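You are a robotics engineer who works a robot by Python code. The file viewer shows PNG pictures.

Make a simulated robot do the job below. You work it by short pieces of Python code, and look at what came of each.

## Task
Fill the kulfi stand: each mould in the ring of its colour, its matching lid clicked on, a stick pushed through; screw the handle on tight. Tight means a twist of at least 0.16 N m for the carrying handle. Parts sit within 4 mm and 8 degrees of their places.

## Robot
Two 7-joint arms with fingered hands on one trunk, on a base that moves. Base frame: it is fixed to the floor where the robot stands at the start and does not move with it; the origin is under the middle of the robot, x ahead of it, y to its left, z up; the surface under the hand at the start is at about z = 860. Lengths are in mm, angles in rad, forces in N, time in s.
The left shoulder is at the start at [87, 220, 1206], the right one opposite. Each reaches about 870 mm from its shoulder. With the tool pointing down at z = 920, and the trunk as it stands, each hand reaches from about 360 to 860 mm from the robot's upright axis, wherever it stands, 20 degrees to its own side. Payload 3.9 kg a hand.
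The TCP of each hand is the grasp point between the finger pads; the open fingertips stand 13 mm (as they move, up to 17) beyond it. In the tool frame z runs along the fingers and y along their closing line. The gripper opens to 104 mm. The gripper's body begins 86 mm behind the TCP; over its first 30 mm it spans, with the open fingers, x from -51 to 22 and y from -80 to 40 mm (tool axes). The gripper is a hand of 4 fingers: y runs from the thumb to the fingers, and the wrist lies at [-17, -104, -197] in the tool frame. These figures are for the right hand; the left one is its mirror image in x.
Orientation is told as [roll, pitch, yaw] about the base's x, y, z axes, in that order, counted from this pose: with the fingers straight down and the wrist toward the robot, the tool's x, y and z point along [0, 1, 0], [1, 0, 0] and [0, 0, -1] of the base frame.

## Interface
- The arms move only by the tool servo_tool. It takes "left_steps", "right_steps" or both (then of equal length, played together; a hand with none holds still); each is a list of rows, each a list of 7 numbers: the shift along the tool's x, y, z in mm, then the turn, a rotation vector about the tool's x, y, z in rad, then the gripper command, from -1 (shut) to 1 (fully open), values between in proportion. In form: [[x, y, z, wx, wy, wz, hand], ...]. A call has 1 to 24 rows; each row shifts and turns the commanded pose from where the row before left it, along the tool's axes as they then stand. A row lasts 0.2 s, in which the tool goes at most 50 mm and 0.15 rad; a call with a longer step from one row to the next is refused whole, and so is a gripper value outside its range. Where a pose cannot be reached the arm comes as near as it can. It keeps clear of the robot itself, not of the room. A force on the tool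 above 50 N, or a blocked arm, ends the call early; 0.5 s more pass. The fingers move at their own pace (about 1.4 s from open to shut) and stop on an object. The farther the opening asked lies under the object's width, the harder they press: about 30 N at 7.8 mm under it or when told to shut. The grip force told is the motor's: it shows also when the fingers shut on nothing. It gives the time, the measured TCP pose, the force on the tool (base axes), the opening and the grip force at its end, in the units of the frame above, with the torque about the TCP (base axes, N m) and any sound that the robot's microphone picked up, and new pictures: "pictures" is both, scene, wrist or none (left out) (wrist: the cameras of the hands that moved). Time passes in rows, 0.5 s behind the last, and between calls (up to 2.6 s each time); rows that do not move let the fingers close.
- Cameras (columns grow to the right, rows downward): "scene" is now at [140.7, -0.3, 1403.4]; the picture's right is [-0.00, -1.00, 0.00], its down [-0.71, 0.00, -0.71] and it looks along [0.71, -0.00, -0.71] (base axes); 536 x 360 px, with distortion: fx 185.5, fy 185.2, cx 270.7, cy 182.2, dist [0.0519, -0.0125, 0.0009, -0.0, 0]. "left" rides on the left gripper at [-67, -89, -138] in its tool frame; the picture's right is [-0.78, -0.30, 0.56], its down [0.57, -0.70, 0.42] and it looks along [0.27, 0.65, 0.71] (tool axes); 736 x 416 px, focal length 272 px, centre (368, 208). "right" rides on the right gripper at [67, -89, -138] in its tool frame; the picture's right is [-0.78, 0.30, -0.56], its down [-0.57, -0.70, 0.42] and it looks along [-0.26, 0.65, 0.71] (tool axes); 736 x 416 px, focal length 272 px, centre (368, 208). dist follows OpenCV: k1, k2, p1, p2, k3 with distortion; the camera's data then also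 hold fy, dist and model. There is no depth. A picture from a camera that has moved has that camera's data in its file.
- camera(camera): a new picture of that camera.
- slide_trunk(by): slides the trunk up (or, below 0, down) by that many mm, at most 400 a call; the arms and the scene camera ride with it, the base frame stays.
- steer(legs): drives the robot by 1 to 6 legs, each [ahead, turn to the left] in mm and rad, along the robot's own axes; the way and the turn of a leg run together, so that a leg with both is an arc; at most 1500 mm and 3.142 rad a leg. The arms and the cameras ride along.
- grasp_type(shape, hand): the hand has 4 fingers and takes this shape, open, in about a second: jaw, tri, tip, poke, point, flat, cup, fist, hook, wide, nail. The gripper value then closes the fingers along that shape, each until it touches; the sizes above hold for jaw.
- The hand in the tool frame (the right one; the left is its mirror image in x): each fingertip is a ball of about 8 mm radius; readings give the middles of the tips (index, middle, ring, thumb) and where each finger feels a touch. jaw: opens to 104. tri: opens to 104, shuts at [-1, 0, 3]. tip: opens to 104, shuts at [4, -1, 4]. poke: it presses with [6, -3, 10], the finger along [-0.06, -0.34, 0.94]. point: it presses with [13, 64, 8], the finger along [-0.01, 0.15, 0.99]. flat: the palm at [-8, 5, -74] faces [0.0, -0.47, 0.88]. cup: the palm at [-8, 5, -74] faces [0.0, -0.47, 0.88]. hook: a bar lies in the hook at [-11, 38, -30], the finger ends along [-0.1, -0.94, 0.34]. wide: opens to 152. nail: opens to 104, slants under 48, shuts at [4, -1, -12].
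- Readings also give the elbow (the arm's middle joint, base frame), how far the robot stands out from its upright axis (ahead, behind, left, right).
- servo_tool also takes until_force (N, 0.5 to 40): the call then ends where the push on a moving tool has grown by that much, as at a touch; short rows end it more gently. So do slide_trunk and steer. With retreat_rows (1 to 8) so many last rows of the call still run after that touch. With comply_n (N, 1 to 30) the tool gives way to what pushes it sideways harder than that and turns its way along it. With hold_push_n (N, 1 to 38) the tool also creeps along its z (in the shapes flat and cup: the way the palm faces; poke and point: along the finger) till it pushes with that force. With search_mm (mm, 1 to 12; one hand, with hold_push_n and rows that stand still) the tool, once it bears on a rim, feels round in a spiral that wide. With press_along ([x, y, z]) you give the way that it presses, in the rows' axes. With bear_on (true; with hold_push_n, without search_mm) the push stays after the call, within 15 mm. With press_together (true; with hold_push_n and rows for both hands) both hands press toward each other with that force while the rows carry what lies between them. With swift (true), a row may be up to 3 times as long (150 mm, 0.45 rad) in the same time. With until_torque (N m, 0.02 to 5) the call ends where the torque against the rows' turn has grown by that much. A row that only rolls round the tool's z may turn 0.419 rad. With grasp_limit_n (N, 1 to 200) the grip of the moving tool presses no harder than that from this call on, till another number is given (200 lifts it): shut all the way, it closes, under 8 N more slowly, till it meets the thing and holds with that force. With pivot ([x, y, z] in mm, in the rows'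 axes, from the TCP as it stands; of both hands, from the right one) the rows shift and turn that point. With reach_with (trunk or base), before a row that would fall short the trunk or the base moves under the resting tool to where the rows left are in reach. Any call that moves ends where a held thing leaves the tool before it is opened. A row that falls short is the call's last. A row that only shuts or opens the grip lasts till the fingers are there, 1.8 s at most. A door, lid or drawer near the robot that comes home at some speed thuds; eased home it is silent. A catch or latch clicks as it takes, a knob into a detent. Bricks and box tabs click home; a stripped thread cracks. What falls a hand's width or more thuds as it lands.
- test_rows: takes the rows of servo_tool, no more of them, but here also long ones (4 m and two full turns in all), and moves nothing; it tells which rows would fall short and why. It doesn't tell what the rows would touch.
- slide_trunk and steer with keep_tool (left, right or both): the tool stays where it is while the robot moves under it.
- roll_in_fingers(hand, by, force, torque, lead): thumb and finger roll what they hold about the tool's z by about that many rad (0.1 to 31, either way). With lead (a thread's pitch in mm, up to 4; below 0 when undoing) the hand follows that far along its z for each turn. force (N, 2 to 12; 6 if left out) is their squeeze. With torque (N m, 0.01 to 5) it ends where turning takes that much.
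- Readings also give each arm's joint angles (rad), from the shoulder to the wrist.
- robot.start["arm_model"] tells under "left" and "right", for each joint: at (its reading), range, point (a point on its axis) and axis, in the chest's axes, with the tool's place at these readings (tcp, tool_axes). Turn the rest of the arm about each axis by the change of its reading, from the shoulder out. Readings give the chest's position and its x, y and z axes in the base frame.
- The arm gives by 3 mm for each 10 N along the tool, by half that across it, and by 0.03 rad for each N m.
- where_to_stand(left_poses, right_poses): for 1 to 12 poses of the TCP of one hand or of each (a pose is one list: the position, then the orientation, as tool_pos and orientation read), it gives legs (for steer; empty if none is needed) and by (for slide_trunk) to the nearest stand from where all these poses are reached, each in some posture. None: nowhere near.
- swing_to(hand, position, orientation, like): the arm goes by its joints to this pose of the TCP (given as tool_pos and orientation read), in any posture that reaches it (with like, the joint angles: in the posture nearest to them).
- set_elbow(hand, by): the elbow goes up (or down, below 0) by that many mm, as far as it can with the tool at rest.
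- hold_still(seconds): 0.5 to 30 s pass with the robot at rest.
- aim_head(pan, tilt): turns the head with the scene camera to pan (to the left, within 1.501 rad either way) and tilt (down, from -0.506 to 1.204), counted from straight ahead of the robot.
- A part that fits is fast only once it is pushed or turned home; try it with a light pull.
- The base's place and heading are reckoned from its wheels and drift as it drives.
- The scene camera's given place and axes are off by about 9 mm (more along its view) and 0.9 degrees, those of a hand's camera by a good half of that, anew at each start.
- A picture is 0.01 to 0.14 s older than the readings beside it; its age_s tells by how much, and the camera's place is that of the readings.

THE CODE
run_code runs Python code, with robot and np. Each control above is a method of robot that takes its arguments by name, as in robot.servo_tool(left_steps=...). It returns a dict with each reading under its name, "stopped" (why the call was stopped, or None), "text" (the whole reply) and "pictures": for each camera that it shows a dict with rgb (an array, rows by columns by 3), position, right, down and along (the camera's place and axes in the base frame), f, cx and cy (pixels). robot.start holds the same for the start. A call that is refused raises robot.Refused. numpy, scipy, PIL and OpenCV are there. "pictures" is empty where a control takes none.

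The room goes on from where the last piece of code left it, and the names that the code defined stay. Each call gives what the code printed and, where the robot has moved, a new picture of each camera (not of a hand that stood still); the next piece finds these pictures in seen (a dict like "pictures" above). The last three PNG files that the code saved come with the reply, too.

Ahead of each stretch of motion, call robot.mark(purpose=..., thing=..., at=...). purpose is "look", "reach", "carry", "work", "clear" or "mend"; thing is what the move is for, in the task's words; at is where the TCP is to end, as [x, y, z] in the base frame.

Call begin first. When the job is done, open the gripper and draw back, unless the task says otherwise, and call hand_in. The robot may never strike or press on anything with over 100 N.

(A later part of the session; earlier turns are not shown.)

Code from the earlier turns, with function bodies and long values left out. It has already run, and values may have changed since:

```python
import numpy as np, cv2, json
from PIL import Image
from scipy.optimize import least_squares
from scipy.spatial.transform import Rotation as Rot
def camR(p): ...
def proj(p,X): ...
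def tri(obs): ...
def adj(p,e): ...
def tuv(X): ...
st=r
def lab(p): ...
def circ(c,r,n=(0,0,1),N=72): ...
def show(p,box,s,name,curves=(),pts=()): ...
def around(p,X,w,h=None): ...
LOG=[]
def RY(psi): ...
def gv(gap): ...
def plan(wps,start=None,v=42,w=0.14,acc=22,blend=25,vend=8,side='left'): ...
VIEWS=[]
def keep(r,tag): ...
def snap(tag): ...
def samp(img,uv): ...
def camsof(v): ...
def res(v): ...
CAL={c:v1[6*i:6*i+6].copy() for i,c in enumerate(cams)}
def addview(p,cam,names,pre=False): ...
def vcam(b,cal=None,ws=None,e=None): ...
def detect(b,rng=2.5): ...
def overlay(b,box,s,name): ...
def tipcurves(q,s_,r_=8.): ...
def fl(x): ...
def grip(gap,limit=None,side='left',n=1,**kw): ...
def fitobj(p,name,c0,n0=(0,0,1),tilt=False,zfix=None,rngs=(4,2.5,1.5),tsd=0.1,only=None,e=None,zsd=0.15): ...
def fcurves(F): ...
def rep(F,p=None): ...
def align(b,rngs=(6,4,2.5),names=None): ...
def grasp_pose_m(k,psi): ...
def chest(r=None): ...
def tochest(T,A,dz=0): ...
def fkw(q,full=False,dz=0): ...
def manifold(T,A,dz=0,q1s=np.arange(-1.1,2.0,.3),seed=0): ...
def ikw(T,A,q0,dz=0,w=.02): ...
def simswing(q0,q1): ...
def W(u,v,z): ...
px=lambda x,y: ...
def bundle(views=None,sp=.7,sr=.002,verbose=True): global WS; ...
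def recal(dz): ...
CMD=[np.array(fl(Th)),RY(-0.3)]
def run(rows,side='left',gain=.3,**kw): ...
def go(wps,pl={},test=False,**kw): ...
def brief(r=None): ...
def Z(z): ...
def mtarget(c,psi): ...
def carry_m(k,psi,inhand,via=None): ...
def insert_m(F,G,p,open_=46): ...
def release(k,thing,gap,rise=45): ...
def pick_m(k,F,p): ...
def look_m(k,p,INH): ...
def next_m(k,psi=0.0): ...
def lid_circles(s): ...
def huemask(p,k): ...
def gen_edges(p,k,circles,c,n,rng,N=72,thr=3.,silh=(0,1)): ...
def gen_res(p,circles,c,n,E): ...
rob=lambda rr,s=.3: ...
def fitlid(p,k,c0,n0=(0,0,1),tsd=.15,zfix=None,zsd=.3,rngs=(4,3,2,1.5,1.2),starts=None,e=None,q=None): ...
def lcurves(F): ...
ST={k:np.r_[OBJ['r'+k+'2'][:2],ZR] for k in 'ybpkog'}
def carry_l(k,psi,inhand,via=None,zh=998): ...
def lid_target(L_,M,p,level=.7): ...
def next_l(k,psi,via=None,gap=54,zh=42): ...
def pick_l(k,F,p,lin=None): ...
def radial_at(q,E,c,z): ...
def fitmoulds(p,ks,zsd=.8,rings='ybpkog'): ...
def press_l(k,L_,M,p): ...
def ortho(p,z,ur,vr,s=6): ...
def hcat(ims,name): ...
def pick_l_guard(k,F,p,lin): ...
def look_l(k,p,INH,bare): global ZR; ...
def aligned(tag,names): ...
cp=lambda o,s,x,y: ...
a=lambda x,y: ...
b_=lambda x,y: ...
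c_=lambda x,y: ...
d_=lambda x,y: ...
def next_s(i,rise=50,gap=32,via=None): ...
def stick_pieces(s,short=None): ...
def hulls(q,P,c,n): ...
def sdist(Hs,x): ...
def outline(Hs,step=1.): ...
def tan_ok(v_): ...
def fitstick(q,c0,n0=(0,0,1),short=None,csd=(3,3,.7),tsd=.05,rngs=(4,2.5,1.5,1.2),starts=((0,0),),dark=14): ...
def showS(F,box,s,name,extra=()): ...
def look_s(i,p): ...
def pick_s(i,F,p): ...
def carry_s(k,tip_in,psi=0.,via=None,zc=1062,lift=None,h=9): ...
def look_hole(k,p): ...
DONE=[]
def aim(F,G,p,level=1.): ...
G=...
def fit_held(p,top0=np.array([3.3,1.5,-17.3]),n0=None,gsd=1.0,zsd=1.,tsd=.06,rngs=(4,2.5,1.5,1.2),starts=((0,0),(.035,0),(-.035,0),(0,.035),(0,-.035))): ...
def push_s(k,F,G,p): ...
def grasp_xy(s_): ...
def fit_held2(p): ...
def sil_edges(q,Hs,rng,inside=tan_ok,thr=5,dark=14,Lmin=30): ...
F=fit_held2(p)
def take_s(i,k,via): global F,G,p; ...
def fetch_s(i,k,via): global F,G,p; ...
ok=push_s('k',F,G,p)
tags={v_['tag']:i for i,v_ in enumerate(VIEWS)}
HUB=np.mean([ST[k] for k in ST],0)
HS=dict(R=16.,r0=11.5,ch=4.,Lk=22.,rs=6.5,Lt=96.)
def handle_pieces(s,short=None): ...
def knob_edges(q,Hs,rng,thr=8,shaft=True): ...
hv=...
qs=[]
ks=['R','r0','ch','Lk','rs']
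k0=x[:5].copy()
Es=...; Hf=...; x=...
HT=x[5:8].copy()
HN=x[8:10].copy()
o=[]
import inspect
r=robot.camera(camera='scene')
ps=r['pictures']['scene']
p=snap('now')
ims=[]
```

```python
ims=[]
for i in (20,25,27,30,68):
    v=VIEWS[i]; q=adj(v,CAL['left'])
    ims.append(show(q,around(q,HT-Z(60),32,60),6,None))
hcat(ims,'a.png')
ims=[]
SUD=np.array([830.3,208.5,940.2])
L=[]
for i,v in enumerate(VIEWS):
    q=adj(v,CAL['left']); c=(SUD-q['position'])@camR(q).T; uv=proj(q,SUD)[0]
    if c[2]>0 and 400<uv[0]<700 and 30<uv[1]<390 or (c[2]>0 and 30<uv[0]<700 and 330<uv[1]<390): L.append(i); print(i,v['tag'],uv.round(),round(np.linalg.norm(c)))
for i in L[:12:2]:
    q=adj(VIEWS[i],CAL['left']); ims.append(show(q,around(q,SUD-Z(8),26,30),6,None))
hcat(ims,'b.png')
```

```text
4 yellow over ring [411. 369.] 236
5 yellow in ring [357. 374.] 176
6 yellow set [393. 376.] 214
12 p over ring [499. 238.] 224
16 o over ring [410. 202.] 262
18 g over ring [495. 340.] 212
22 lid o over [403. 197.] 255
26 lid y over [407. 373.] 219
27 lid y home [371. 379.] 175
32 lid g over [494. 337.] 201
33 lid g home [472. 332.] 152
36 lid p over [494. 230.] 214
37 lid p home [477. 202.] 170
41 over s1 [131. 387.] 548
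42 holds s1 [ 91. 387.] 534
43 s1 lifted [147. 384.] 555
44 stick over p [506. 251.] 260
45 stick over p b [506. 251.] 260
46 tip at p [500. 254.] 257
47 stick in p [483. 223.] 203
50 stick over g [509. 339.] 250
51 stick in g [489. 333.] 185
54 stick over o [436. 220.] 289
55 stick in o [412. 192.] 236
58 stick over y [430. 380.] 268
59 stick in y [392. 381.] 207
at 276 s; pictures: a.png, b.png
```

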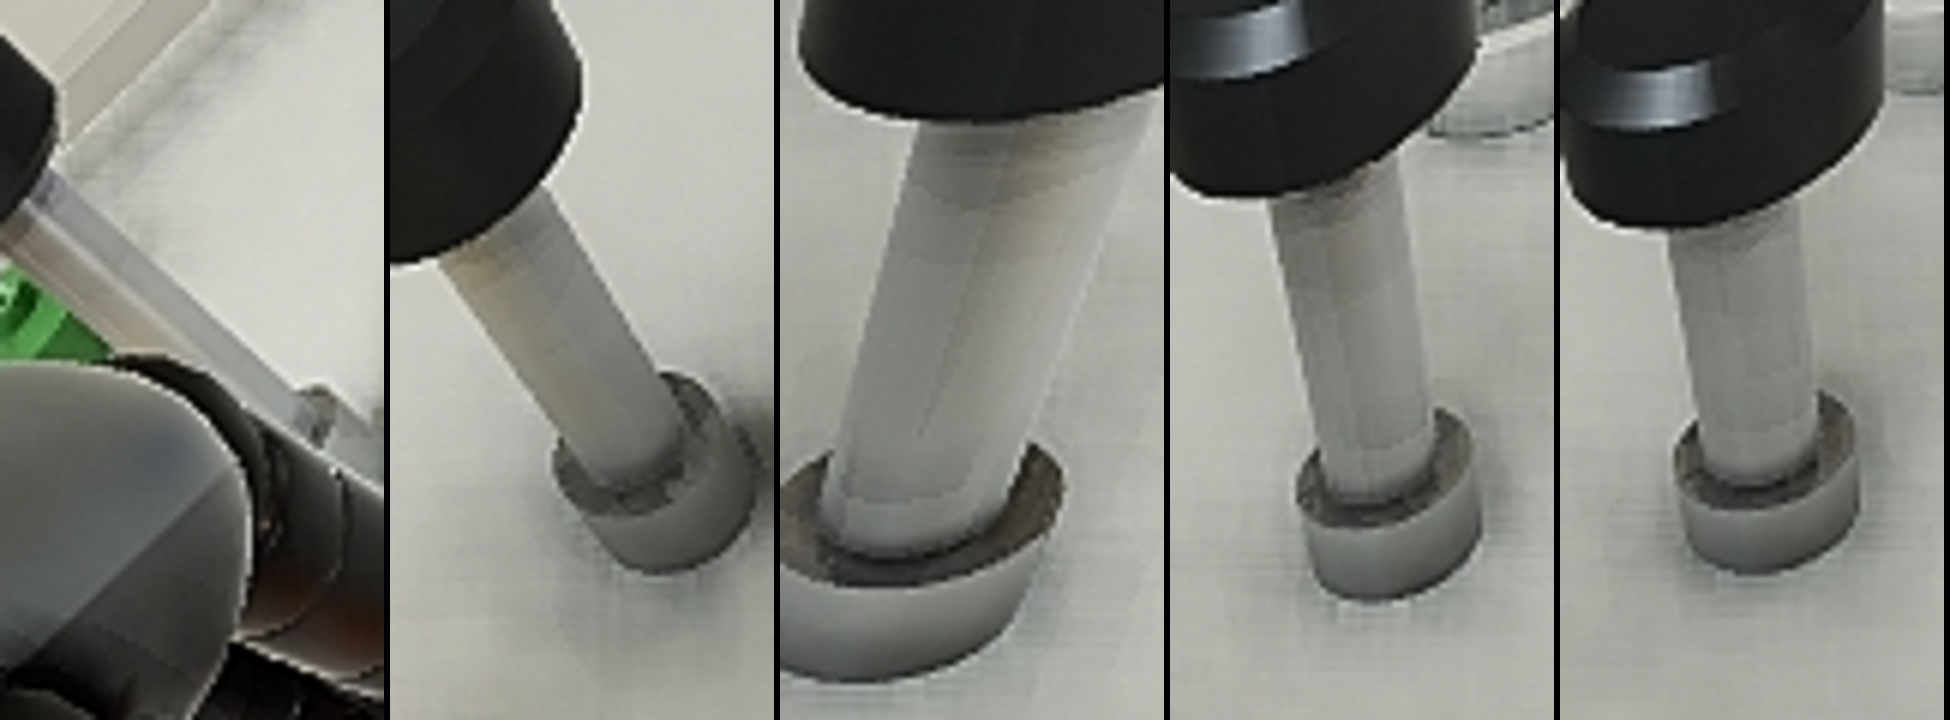

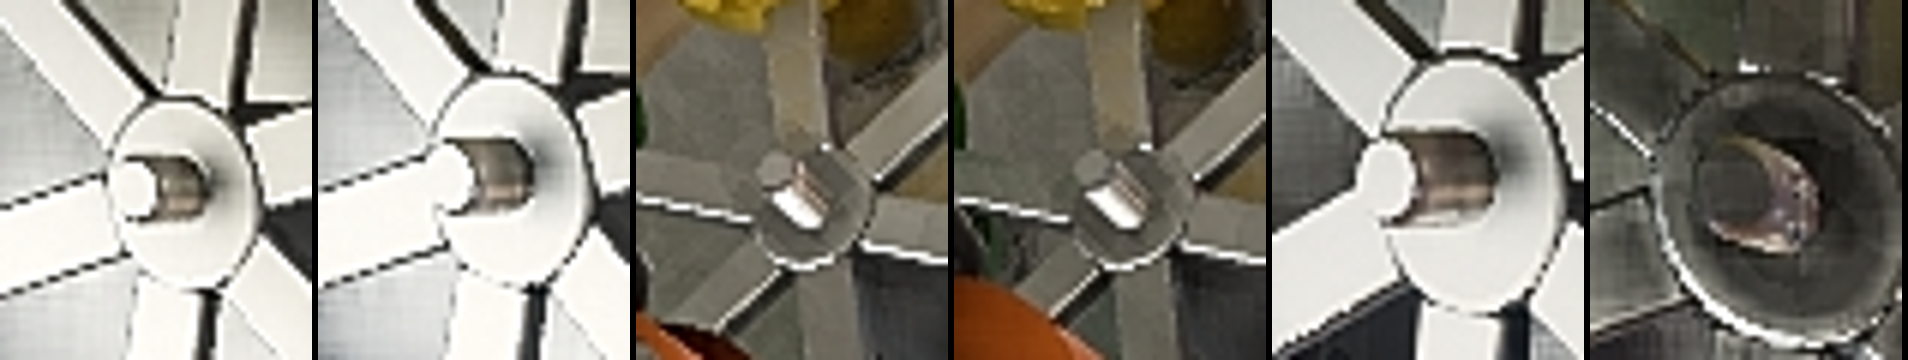

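```python
print(robot.start['arm_model']['left'])
ims=[]
for i in (25,27,30,68):
    q=adj(VIEWS[i],CAL['left'])
    cs=[circ(HT-Z(d),r_)[0] for r_,d in ((13.7,0),(15.66,2.1),(15.66,18),(11,80),(11,98.3),(6.8,80))]
    ims.append(show(q,around(q,HT-Z(50),45,75),5,None,cs))
hcat(ims,'a.png')
```

```text
{'at': [0.98157, 1.36624, -0.46635, 2.14152, 1.28526, -1.57673, 0.92694], 'range': [[-1.15192, 2.96706], [-0.40143, 2.56563], [-2.56563, 2.56563], [0.03491, 2.51327], [-2.86234, 2.86234], [-2.00713, 2.00713], [-3.00197, 3.00197]], 'point': [[69.8, 153.5, 0.1], [86.9, 220.4, 8.8], [121.7, 299.8, 9.0], [227.6, 474.3, 22.4], [302.8, 404.2, 69.4], [452.4, 255.9, 183.9], [485.5, 255.9, 140.0]], 'axis': [[0.0001, -0.9553, -0.2955], [0.5555, -0.2457, 0.7944], [-0.4019, -0.9157, -0.0022], [0.4004, -0.1736, -0.8997], [-0.4759, 0.7997, -0.3661], [-0.6386, -0.6004, -0.4814], [-0.602, 0.0, 0.7985]], 'slides': [False, False, False, False, False, False, False], 'tcp': [556.9, 239.1, -12.6], 'tool_axes': [[-0.0002, 1.0, -0.0001], [1.0, 0.0002, 0.0002], [0.0002, -0.0001, -1.0]]}
at 276 s; pictures: a.png
```

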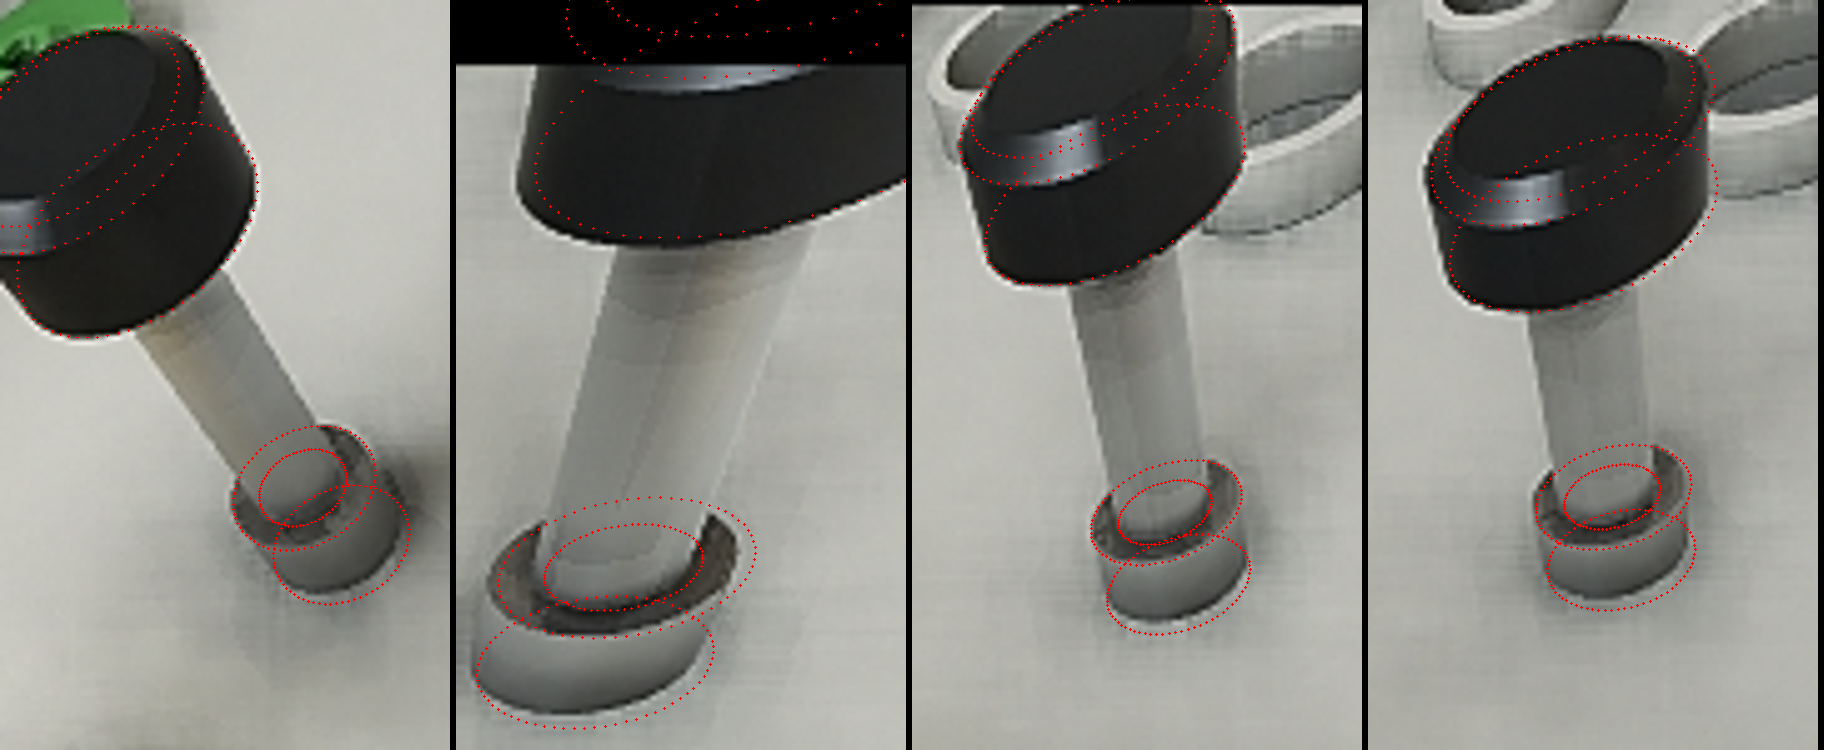

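```python
q=np.array(st['left_joint angles']); TS=np.array([830.2,208.7,1020.])
def tryq(q,T,psi):
    o=ikw(T,RY(psi),q); return o[0] if isinstance(o,tuple) else o
for seq in (np.arange(0,2.6,.3),np.arange(0,-1.3,-.3)):
    q=np.array(st['left_joint angles'])
    for psi in seq:
        q=tryq(q,TS,psi); T_,A_,P_=fkw(q,True)
        print(round(psi,1),q.round(2),'err',np.linalg.norm(T_-TS).round(1),[tuv(x).round().astype(int).tolist() for x in P_[3:]])
PSI=1.4
wps=[(CMD[0]+Z(52),RY(0),gv(30)),(np.r_[HT[:2],1035],RY(PSI*.85),gv(46)),(np.r_[HT[:2],1000],RY(PSI),gv(46))]
print(go(wps,test=True))
s0,ps_=plan(wps,start=(CMD[0],CMD[1]))
for p_,R_,g in ps_: print(p_.round(),round(Rot.from_matrix(R_@RY(0).T).as_rotvec()[2],2),round(g,2))
```

```text
0.0 [ 0.29  0.78  0.57  1.63  0.66 -1.62 -0.09] err 0.1 [[328, 398, 1021], [425, 425, 1072], [597, 507, 1217], [631, 507, 1173]]
0.3 [ 0.3   0.73  0.52  1.68  0.44 -1.63  0.2 ] err 0.1 [[329, 386, 1011], [428, 407, 1061], [597, 475, 1217], [629, 485, 1173]]
0.6 [ 0.33  0.7   0.45  1.68  0.23 -1.68  0.47] err 0.1 [[336, 375, 1007], [437, 390, 1055], [606, 445, 1217], [634, 463, 1173]]
0.9 [ 0.38  0.68  0.38  1.63  0.04 -1.77  0.73] err 0.1 [[350, 363, 1009], [454, 374, 1054], [624, 418, 1217], [644, 444, 1173]]
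1.2 [ 0.46  0.67  0.33  1.53 -0.11 -1.87  0.97] err 0.1 [[369, 351, 1017], [474, 359, 1056], [648, 399, 1217], [660, 429, 1173]]
1.5 [ 0.58  0.61  0.33  1.37 -0.31 -1.96  1.16] err 0.1 [[395, 325, 1027], [502, 338, 1061], [678, 387, 1217], [680, 420, 1173]]
1.8 [ 0.78  0.47  0.52  1.15 -0.69 -1.96  1.27] err 0.1 [[431, 273, 1048], [538, 298, 1073], [709, 384, 1217], [702, 417, 1173]]
2.1 [ 0.98  0.43  0.74  0.91 -0.99 -1.96  1.49] err 0.1 [[457, 246, 1088], [566, 276, 1099], [740, 391, 1217], [723, 420, 1173]]
2.4 [ 1.18  0.47  1.06  0.61 -1.29 -1.96  1.79] err 0.1 [[477, 242, 1143], [586, 271, 1139], [768, 407, 1217], [743, 429, 1173]]
0.0 [ 0.29  0.78  0.57  1.63  0.66 -1.62 -0.09] err 0.1 [[328, 398, 1021], [425, 425, 1072], [597, 507, 1217], [631, 507, 1173]]
-0.3 [ 0.33  0.83  0.6   1.52  0.86 -1.66 -0.38] err 0.1 [[336, 405, 1036], [431, 441, 1085], [607, 537, 1217], [639, 527, 1173]]
-0.6 [ 0.4   0.9   0.59  1.37  1.02 -1.74 -0.68] err 0.1 [[350, 411, 1058], [445, 454, 1102], [625, 563, 1217], [653, 544, 1173]]
-0.9 [ 0.51  0.97  0.53  1.17  1.14 -1.84 -0.98] err 0.1 [[369, 413, 1087], [464, 462, 1124], [650, 582, 1217], [671, 556, 1173]]
-1.2 [ 0.68  1.04  0.4   0.9   1.2  -1.94 -1.3 ] err 0.1 [[394, 407, 1126], [490, 463, 1150], [680, 593, 1217], [692, 562, 1173]]
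14 every row is in reach
True
[803. 140. 995.] -0.0 -0.45
[ 803.  134. 1029.] 0.04 -0.41
[ 803.  115. 1031.] 0.17 -0.38
[ 803.   96. 1032.] 0.3 -0.35
[ 803.   77. 1032.] 0.43 -0.31
[ 803.   58. 1033.] 0.56 -0.28
[ 803.   38. 1033.] 0.69 -0.25
[ 803.   19. 1034.] 0.82 -0.21
[ 803.    0. 1034.] 0.95 -0.18
[ 803.  -19. 1035.] 1.08 -0.15
[ 803.  -34. 1030.] 1.2 -0.12
[ 803.  -36. 1015.] 1.31 -0.12
[ 803.  -36. 1004.] 1.38 -0.12
[ 803.  -36. 1000.] 1.4 -0.12
at 276 s; pictures: scene
```

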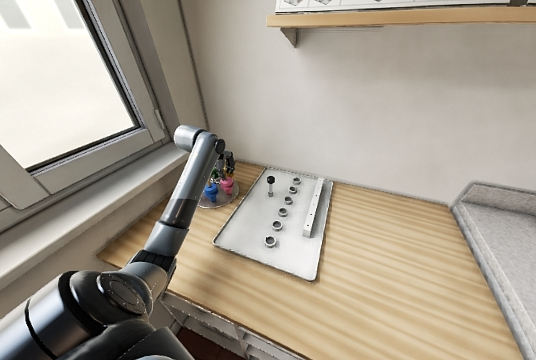

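```python
print(grasp_xy(st))
PS1=0.65; GC=np.array([1.0,0.0,0.0])
TG=np.r_[HT[:2],956.0]-RY(PS1)@GC
q=tryq(np.array(st['left_joint angles']),TG,PS1); print(q.round(2),[tuv(x).round().astype(int).tolist() for x in fkw(q,True)[2][3:]])
wps=[(CMD[0]+Z(52),RY(0),gv(30)),(np.r_[TG[:2],1025],RY(PS1),gv(48)),(TG,RY(PS1),gv(48))]
pl=dict(v=38,blend=[22,30],vend=5)
s0,ps_=plan(wps,start=(CMD[0],CMD[1]),**pl)
for p_,R_,g in ps_: print(p_.round(),round(Rot.from_matrix(R_@RY(0).T).as_rotvec()[2],2),round(g,2))
if go(wps,pl,test=True):
    robot.mark(purpose="reach",thing="handle",at=fl(TG))
    r=go(wps,pl,pictures='wrist'); brief(); p=keep(r,'at handle')
    lab(p); q_=adj(p,CAL['left'])
    cs=[circ(HT-Z(d),r_)[0] for r_,d in ((12,0),(16,4),(16,18),(11,80),(11,96))]
    show(q_,around(q_,HT-Z(30),75,60),8,'a.png',cs)
```

```text
[ 2.26  0.39 22.96]
[ 0.53  0.37  0.01  1.58 -0.15 -1.7   0.88] [[375, 260, 982], [479, 227, 1011], [671, 201, 1153], [697, 221, 1109]]
[803. 140. 995.] -0.0 -0.45
[ 803.  132. 1027.] 0.03 -0.41
[ 803.   97. 1029.] 0.16 -0.34
[ 803.   62. 1028.] 0.29 -0.27
[ 803.   26. 1027.] 0.42 -0.2
[ 803.   -9. 1026.] 0.55 -0.13
[ 803.  -36. 1007.] 0.64 -0.08
[803. -37. 978.] 0.65 -0.08
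[803. -37. 961.] 0.65 -0.08
[803. -37. 956.] 0.65 -0.08
10 every row is in reach
t 278.8 | pos [803.1 -39.3 955.4] -cmd [-0.3 -1.6 -0.4] rp [-0.001, 0.005] psi 0.651 | F [-0.2, -0.1, -0.6] T [0.03, 0.02, 0.03] | gap 46.5 grip 0.0 | q [0.52, 0.44, -0.05, 1.58, -0.06, -1.71, 0.94] elb [374. 280. 986.] chest 1196.6
at 279 s; pictures: scene, left, a.png
```

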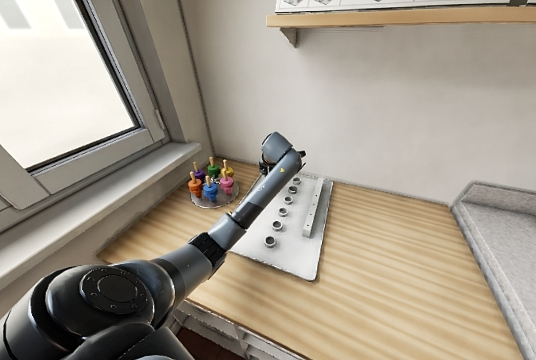

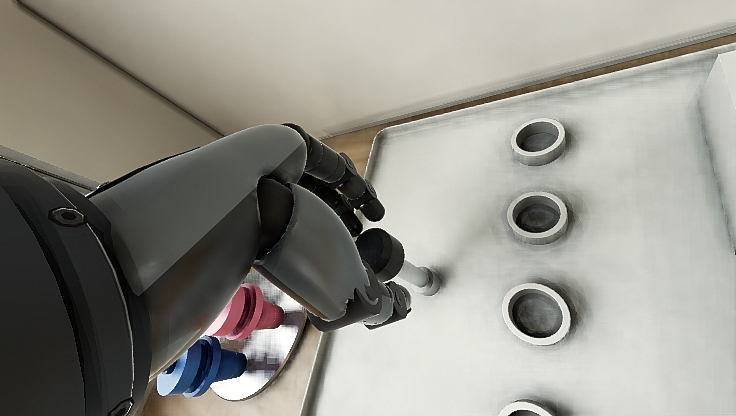

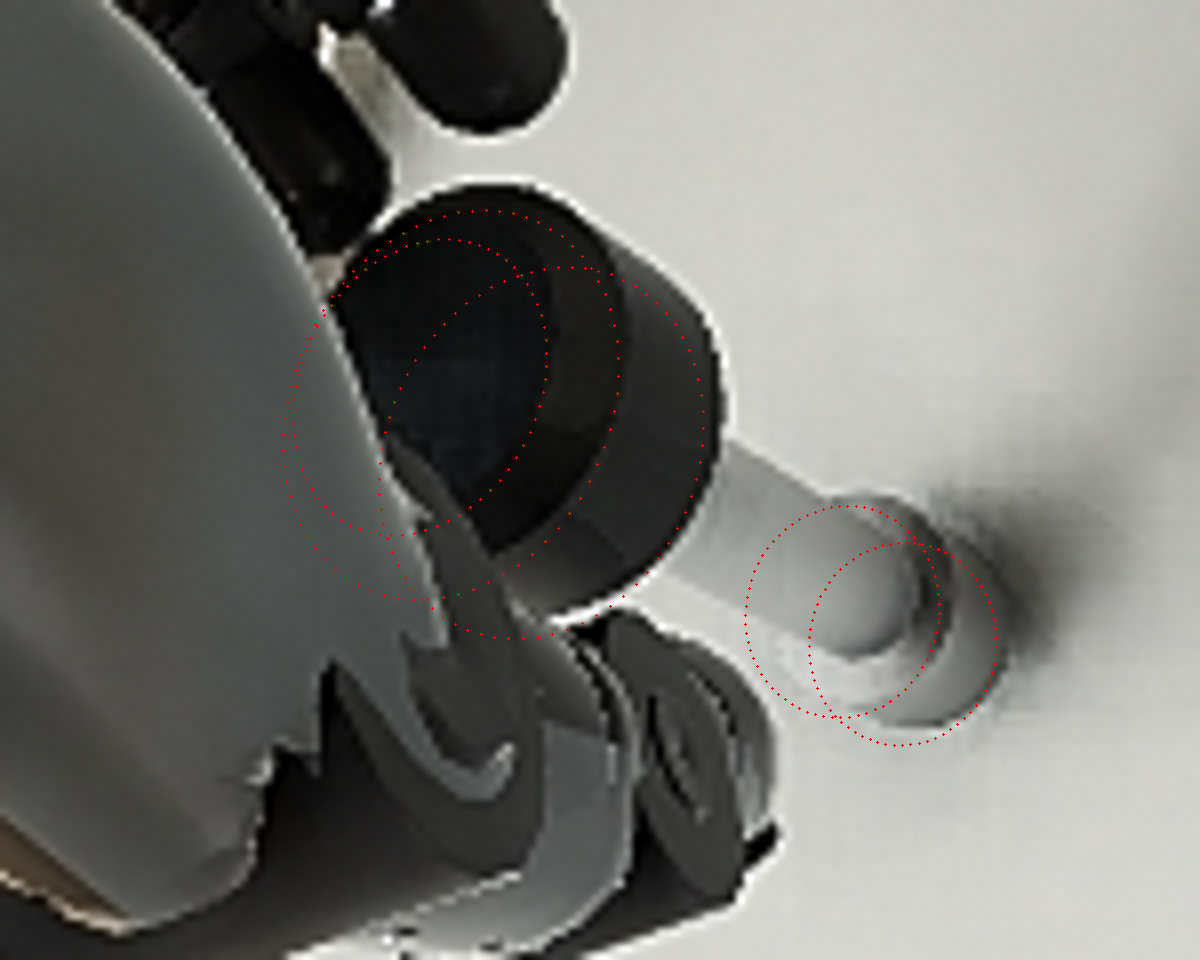

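```python
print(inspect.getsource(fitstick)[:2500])
def zoom2px(box,s,pts): return np.array([[x/s+round(box[0])-.5,y/s+round(box[1])-.5] for x,y in pts])
box=around(q_,HT-Z(30),75,60)
def refine(q,pts,Hs,rng=3,sign=None):
    L=lab(q)[...,0]; out=[]; ts=np.arange(-rng,rng+.01,.2)
    for x in pts:
        e=.3; g=np.array([sdist(Hs,x[None]+[e,0])[0]-sdist(Hs,x[None]-[e,0])[0],sdist(Hs,x[None]+[0,e])[0]-sdist(Hs,x[None]-[0,e])[0]]); g/=np.linalg.norm(g)
        v_=samp(L,x+np.outer(ts,g)); d=np.gradient(v_); d=d if sign else np.abs(d); j=np.argmax(d); w_=np.clip(d-.6*d[j],0,None)*(np.abs(ts-ts[j])<1.2)
        out.append(x+g*(w_*ts).sum()/w_.sum())
    return np.array(out)
KP=[[(12,0),(16,-4),(16,-18)]]; CP=[[(11,-80),(11,-96)]]
kn=zoom2px(box,8,[(385,228),(410,208),(440,193),(480,184),(520,187),(555,200),(600,228),(650,260),(690,298),(712,340),(721,390),(719,430),(705,485),(680,530),(650,563),(610,592),(570,610)])
kn=refine(q_,kn,hulls(q_,KP,HT,(0,0,1)),1.6,1)
co=zoom2px(box,8,[(865,496),(895,497),(925,512),(1005,660),(985,695),(955,717),(920,726),(885,720)])
co=refine(q_,co,hulls(q_,CP,HT,(0,0,1)),1.2,1)
def res(x,z=None):
    c=np.r_[x[:2],z if z else x[2]]
    return np.r_[sdist(hulls(q_,KP,c,(0,0,1)),kn),.6*sdist(hulls(q_,CP,c,(0,0,1)),co)]
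T,A=p['tool']
for z in (None,961.,962.8):
    o=least_squares(lambda x:res(x,z),HT if z is None else HT[:2]); c=np.r_[o.x[:2],z or o.x[2]]
    print(z,c.round(2),'tool',(A.T@(c-T)).round(2),np.round(o.fun,1))
print(st['left_fingertips'],grasp_xy(st))
for l in LOG:
    if l.get('left_shape')=='tri' and 'left_touch' in l and 28<l['left_finger_gap']<48 and l['left_grasp_force']>4: print(l['t'],l['left_finger_gap'],grasp_xy(l),l['left_fingertips'][:2],l['left_fingertips'][3]); 
```

```text
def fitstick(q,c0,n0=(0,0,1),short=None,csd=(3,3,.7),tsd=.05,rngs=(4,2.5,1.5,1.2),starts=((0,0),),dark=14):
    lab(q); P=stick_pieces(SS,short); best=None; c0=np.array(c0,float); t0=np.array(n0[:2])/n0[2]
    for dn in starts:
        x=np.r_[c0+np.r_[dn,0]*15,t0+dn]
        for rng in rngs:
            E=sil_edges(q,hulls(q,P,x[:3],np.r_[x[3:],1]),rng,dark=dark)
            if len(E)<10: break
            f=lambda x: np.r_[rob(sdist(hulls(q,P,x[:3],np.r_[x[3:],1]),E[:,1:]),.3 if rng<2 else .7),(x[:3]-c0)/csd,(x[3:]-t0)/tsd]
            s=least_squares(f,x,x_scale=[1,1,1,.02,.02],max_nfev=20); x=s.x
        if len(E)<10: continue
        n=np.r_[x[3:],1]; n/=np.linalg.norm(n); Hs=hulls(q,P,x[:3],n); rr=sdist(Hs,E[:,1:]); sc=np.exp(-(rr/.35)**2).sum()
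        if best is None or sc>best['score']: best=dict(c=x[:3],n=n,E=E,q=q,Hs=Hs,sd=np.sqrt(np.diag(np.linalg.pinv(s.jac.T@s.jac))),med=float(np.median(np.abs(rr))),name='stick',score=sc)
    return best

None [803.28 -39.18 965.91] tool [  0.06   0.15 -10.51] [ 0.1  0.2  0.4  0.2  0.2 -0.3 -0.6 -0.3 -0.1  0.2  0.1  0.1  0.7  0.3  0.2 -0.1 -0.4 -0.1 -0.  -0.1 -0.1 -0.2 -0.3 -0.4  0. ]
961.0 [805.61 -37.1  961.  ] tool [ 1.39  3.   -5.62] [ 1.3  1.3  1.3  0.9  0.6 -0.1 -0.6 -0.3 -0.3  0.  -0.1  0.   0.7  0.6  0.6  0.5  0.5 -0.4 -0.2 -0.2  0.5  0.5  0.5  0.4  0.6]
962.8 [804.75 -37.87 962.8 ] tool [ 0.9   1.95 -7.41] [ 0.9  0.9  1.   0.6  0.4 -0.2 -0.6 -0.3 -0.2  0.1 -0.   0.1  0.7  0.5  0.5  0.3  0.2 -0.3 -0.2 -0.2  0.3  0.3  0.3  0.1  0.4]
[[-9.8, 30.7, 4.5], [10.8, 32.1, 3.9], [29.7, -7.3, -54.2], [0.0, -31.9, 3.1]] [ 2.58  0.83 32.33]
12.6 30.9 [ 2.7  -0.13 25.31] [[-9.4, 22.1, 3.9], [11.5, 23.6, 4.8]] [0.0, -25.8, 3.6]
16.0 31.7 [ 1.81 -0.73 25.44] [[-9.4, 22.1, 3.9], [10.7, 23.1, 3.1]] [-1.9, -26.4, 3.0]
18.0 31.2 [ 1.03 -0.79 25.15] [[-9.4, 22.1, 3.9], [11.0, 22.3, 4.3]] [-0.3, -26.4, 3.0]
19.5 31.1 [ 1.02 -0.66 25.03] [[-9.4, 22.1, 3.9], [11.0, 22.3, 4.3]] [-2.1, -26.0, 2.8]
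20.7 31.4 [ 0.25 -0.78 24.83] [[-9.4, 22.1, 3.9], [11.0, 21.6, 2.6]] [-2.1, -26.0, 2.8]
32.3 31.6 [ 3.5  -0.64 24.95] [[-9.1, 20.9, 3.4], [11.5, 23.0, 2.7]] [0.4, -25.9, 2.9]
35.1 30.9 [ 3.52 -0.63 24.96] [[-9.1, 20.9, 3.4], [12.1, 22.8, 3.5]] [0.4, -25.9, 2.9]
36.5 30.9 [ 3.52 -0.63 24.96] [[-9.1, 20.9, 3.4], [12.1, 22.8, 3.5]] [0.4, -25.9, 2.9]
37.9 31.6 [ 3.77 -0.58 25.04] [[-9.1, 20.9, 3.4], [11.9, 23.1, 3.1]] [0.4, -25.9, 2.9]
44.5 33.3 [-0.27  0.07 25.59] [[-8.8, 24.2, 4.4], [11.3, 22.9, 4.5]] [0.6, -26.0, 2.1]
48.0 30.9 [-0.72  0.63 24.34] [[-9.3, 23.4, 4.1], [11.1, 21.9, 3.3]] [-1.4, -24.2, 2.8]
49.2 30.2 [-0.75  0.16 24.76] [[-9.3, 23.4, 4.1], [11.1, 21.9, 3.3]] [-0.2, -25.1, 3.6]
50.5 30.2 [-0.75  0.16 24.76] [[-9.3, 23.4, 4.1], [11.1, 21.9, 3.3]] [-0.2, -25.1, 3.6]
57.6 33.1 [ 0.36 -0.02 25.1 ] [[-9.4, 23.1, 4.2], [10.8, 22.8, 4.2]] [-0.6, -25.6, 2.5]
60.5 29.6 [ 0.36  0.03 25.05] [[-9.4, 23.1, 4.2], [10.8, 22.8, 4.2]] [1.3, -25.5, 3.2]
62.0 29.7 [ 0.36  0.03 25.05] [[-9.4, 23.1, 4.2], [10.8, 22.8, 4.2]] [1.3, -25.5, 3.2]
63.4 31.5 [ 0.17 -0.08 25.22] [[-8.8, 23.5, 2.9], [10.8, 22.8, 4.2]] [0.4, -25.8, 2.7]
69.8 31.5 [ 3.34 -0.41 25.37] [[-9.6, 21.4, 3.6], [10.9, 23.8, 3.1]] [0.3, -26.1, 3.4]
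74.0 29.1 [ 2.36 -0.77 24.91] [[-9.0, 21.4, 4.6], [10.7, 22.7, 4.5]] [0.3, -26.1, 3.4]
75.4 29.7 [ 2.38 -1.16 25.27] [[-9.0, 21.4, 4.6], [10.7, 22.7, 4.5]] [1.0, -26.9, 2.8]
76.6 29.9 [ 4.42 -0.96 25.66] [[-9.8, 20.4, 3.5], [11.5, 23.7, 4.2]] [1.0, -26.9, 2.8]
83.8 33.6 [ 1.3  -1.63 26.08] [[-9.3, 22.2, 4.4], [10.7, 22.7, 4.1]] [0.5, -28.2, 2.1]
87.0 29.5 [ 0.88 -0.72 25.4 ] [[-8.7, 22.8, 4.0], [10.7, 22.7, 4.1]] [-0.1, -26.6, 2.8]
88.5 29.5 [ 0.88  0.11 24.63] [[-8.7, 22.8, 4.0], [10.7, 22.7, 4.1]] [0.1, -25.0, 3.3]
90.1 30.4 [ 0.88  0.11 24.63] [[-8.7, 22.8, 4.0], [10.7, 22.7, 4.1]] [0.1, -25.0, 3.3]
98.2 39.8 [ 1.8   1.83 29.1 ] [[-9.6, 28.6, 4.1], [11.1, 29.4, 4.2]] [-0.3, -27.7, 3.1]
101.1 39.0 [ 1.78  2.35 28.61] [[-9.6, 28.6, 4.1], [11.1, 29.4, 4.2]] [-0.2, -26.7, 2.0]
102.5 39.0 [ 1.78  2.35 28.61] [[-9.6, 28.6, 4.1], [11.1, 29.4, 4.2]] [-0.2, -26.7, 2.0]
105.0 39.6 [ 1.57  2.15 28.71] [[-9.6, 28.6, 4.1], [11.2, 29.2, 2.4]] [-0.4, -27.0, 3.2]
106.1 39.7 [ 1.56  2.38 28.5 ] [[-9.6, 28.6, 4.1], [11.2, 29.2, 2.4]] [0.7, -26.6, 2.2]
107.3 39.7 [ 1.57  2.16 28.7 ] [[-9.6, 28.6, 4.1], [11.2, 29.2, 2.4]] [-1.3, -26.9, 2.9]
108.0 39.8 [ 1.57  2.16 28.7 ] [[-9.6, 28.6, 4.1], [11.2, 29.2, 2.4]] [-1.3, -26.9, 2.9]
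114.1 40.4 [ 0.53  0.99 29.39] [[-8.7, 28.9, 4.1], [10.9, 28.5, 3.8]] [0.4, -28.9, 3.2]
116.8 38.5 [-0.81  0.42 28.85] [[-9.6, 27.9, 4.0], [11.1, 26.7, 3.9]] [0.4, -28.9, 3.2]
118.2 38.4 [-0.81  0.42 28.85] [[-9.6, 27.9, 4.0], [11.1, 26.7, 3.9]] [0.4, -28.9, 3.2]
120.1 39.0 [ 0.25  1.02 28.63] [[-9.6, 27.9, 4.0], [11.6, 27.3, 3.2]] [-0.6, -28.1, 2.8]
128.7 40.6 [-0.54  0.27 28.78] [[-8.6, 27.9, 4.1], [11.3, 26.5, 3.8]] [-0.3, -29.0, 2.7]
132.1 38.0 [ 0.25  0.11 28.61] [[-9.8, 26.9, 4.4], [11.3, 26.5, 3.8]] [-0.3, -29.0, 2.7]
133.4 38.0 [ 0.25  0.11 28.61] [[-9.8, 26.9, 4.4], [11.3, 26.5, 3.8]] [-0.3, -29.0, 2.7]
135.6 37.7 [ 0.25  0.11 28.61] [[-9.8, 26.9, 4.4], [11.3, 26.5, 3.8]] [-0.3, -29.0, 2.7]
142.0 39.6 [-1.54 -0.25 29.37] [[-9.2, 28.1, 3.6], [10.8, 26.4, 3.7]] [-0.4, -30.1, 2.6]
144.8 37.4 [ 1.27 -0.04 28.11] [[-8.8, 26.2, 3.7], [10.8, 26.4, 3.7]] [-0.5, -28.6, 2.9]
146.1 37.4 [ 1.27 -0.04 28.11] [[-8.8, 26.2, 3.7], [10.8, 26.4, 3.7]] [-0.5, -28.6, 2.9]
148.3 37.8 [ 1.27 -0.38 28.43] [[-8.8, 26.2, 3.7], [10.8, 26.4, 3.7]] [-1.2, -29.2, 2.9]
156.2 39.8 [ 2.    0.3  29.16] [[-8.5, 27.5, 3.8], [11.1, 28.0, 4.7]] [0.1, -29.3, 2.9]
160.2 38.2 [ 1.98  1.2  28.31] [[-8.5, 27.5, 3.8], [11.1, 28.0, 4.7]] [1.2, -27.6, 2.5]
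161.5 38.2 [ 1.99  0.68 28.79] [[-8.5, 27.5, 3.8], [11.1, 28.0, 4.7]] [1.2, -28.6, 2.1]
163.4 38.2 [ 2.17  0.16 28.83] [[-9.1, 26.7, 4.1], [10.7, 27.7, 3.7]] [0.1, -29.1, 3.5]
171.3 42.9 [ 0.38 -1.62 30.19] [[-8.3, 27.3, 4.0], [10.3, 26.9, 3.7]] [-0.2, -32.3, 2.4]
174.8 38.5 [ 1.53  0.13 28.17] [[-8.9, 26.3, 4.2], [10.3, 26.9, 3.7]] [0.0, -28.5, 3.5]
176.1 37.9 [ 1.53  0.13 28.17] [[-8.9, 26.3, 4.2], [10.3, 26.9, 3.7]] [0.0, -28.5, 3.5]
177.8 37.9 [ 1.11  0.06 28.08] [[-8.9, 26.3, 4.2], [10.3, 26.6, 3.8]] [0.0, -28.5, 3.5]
at 279 s; pictures: none, as the robot has not moved
```

```python
robot.mark(purpose="reach",thing="handle",at=fl(CMD[0]+CMD[1]@[0,1.6,0]))
r=run([[-0.1,1.6,0.3,0,0,0,gv(40)],[0,0,0,0,0,0,-1]],grasp_limit_n=15,pictures='wrist'); brief(); p=keep(r,'holds handle')
lab(p); q_=adj(p,CAL['left']); T,A=p['tool']; g=grasp_xy(st); print(g)
c=T+A@[0.8,0,-7.5]
cs=[circ(c-Z(d),r_)[0] for r_,d in ((12,0),(16,4),(16,18),(11,80),(11,96))]
show(q_,(340,205,460,315),9,'a.png',cs)
```

```text
t 280.3 | pos [805.4 -38.  954.8] -cmd [ 0.3 -0.5 -0.5] rp [0.001, 0.005] psi 0.65 | F [-0.2, -0.2, 0.2] T [-0.01, 0.01, 0.0] | gap 25.4 grip 14.8 | q [0.52, 0.44, -0.05, 1.57, -0.06, -1.71, 0.94] elb [377. 281. 990.] chest 1196.6
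    tips [[-9.0, 19.7, 3.9], [11.4, 20.6, 3.8], [29.9, -7.2, -55.6], [0.1, -21.0, 2.2]] touch [[-5.4, 15.2, 4.4], [8.7, 14.5, 3.5], None, [-1.2, -14.7, 2.2]]
[ 2.04  1.07 21.66]
at 280 s; pictures: scene, left, a.png
```

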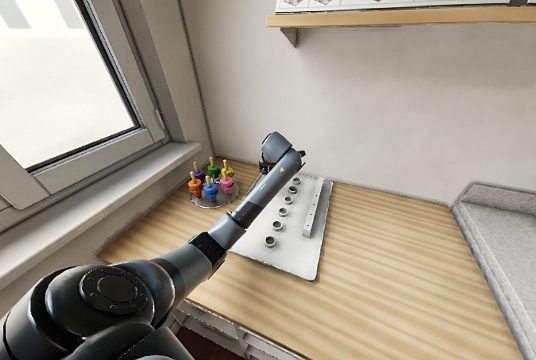

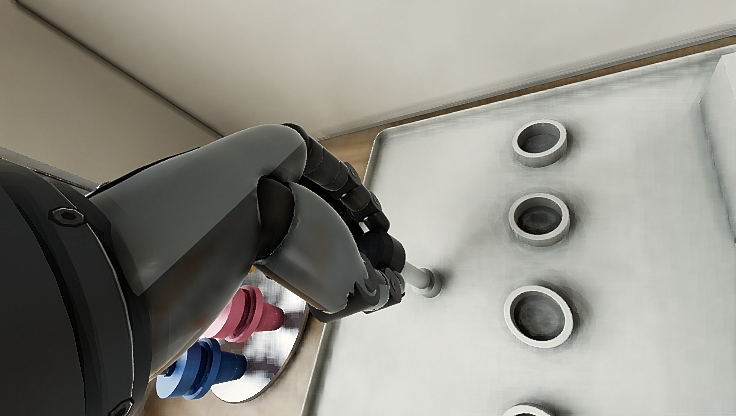

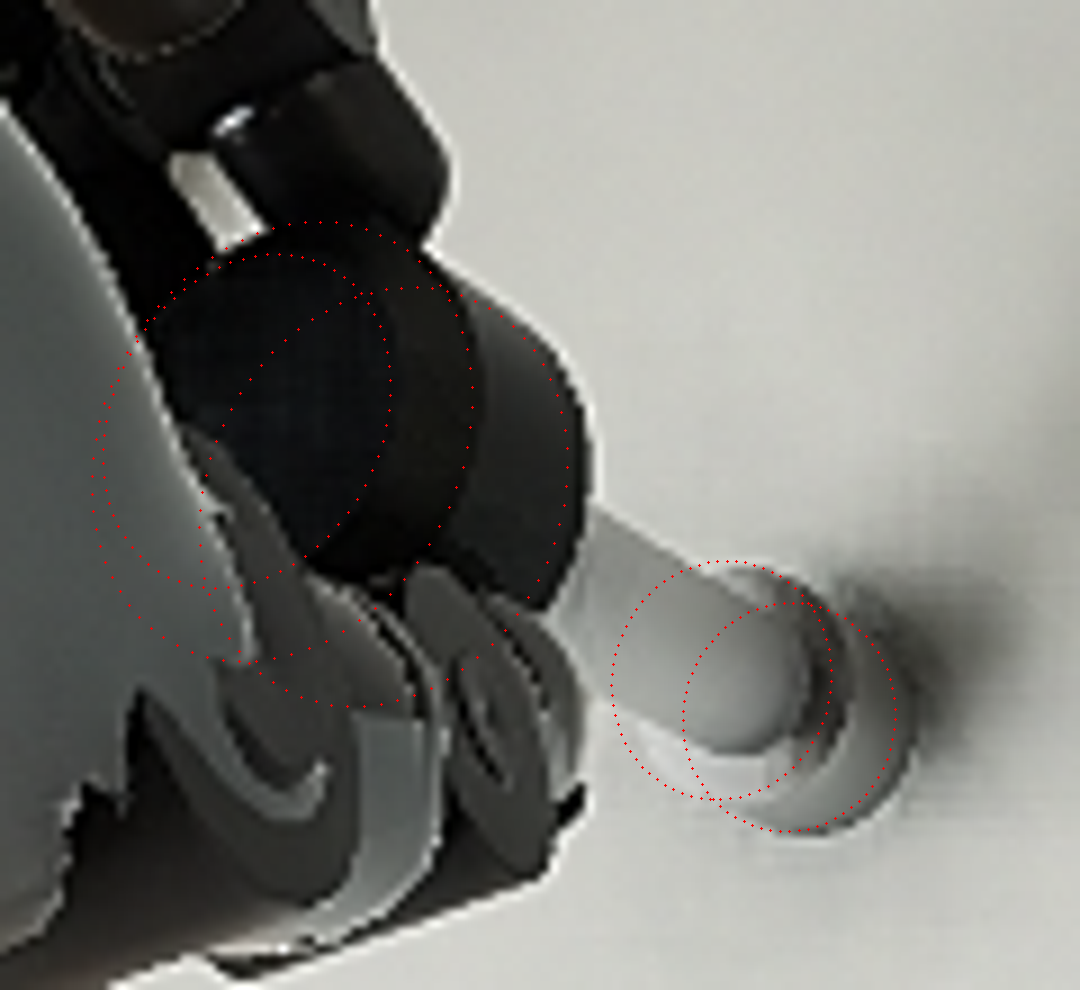

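```python
PS2=1.3; GH=np.array([0.3,0.3,0])
SUD=np.array([830.2,208.7,940.2])
TH=np.r_[SUD[:2],1066]-RY(PS2)@GH
wps=[(np.r_[CMD[0][:2],1040],None,None),(np.array([818,95,1106.]),RY(1.0),None),(np.r_[TH[:2],1106],RY(PS2),None),(TH,RY(PS2),None)]
pl=dict(v=36,blend=[45,40,24],vend=5,acc=16)
s0,ps_=plan(wps,start=(CMD[0],CMD[1]),**pl)
for p_,R_,g in ps_: print(p_.round(),round(Rot.from_matrix(R_@RY(0).T).as_rotvec()[2],2),round(g,2))
if go(wps,pl,test=True):
    robot.mark(purpose="carry",thing="handle",at=fl(TH-Z(49)))
    r=go(wps,pl,pictures='wrist'); brief(); p=keep(r,'handle over stud')
    lab(p); q_=adj(p,CAL['left']); T,A=p['tool']
    c=T+A@[0.3,0.3,-7.5]
    cs=[circ(c-Z(d),r_)[0] for r_,d in ((16,18),(11,80),(11,96))]+[circ(SUD,4)[0],circ(np.r_[SUD[:2],926.3],12.5)[0]]
    show(q_,(385,250,475,330),12,'a.png',cs); show(q_,(385,250,475,330),12,'b.png')
```

```text
[805. -38. 968.] 0.65 -1.0
[805. -37. 997.] 0.65 -1.0
[ 806.  -29. 1031.] 0.67 -1.0
[ 808.   -5. 1056.] 0.74 -1.0
[ 811.   27. 1072.] 0.82 -1.0
[ 814.   59. 1088.] 0.9 -1.0
[ 818.   92. 1101.] 0.99 -1.0
[ 821.  127. 1106.] 1.09 -1.0
[ 825.  163. 1106.] 1.18 -1.0
[ 829.  196. 1104.] 1.27 -1.0
[ 830.  208. 1085.] 1.3 -1.0
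[ 830.  208. 1071.] 1.3 -1.0
[ 830.  208. 1066.] 1.3 -1.0
13 every row is in reach
t 283.4 | pos [ 829.3  207.7 1066.3] -cmd [-1.  -0.6  0.3] rp [0.001, 0.003] psi 1.303 | F [0.6, 0.4, -1.9] T [0.0, 0.03, -0.01] | gap 24.6 grip 15.1 | q [0.64, 0.61, 0.4, 1.44, -0.33, -1.94, 0.9] elb [ 407.  322. 1042.] chest 1196.7
    tips [[-8.3, 19.3, 3.9], [10.8, 18.7, 3.6], [29.5, -5.6, -63.8], [0.1, -21.0, 2.2]] touch [[-5.5, 13.2, 3.3], [9.0, 14.4, 3.6], None, [-0.7, -15.2, 1.8]]
at 283 s; pictures: scene, left, a.png, b.png
```

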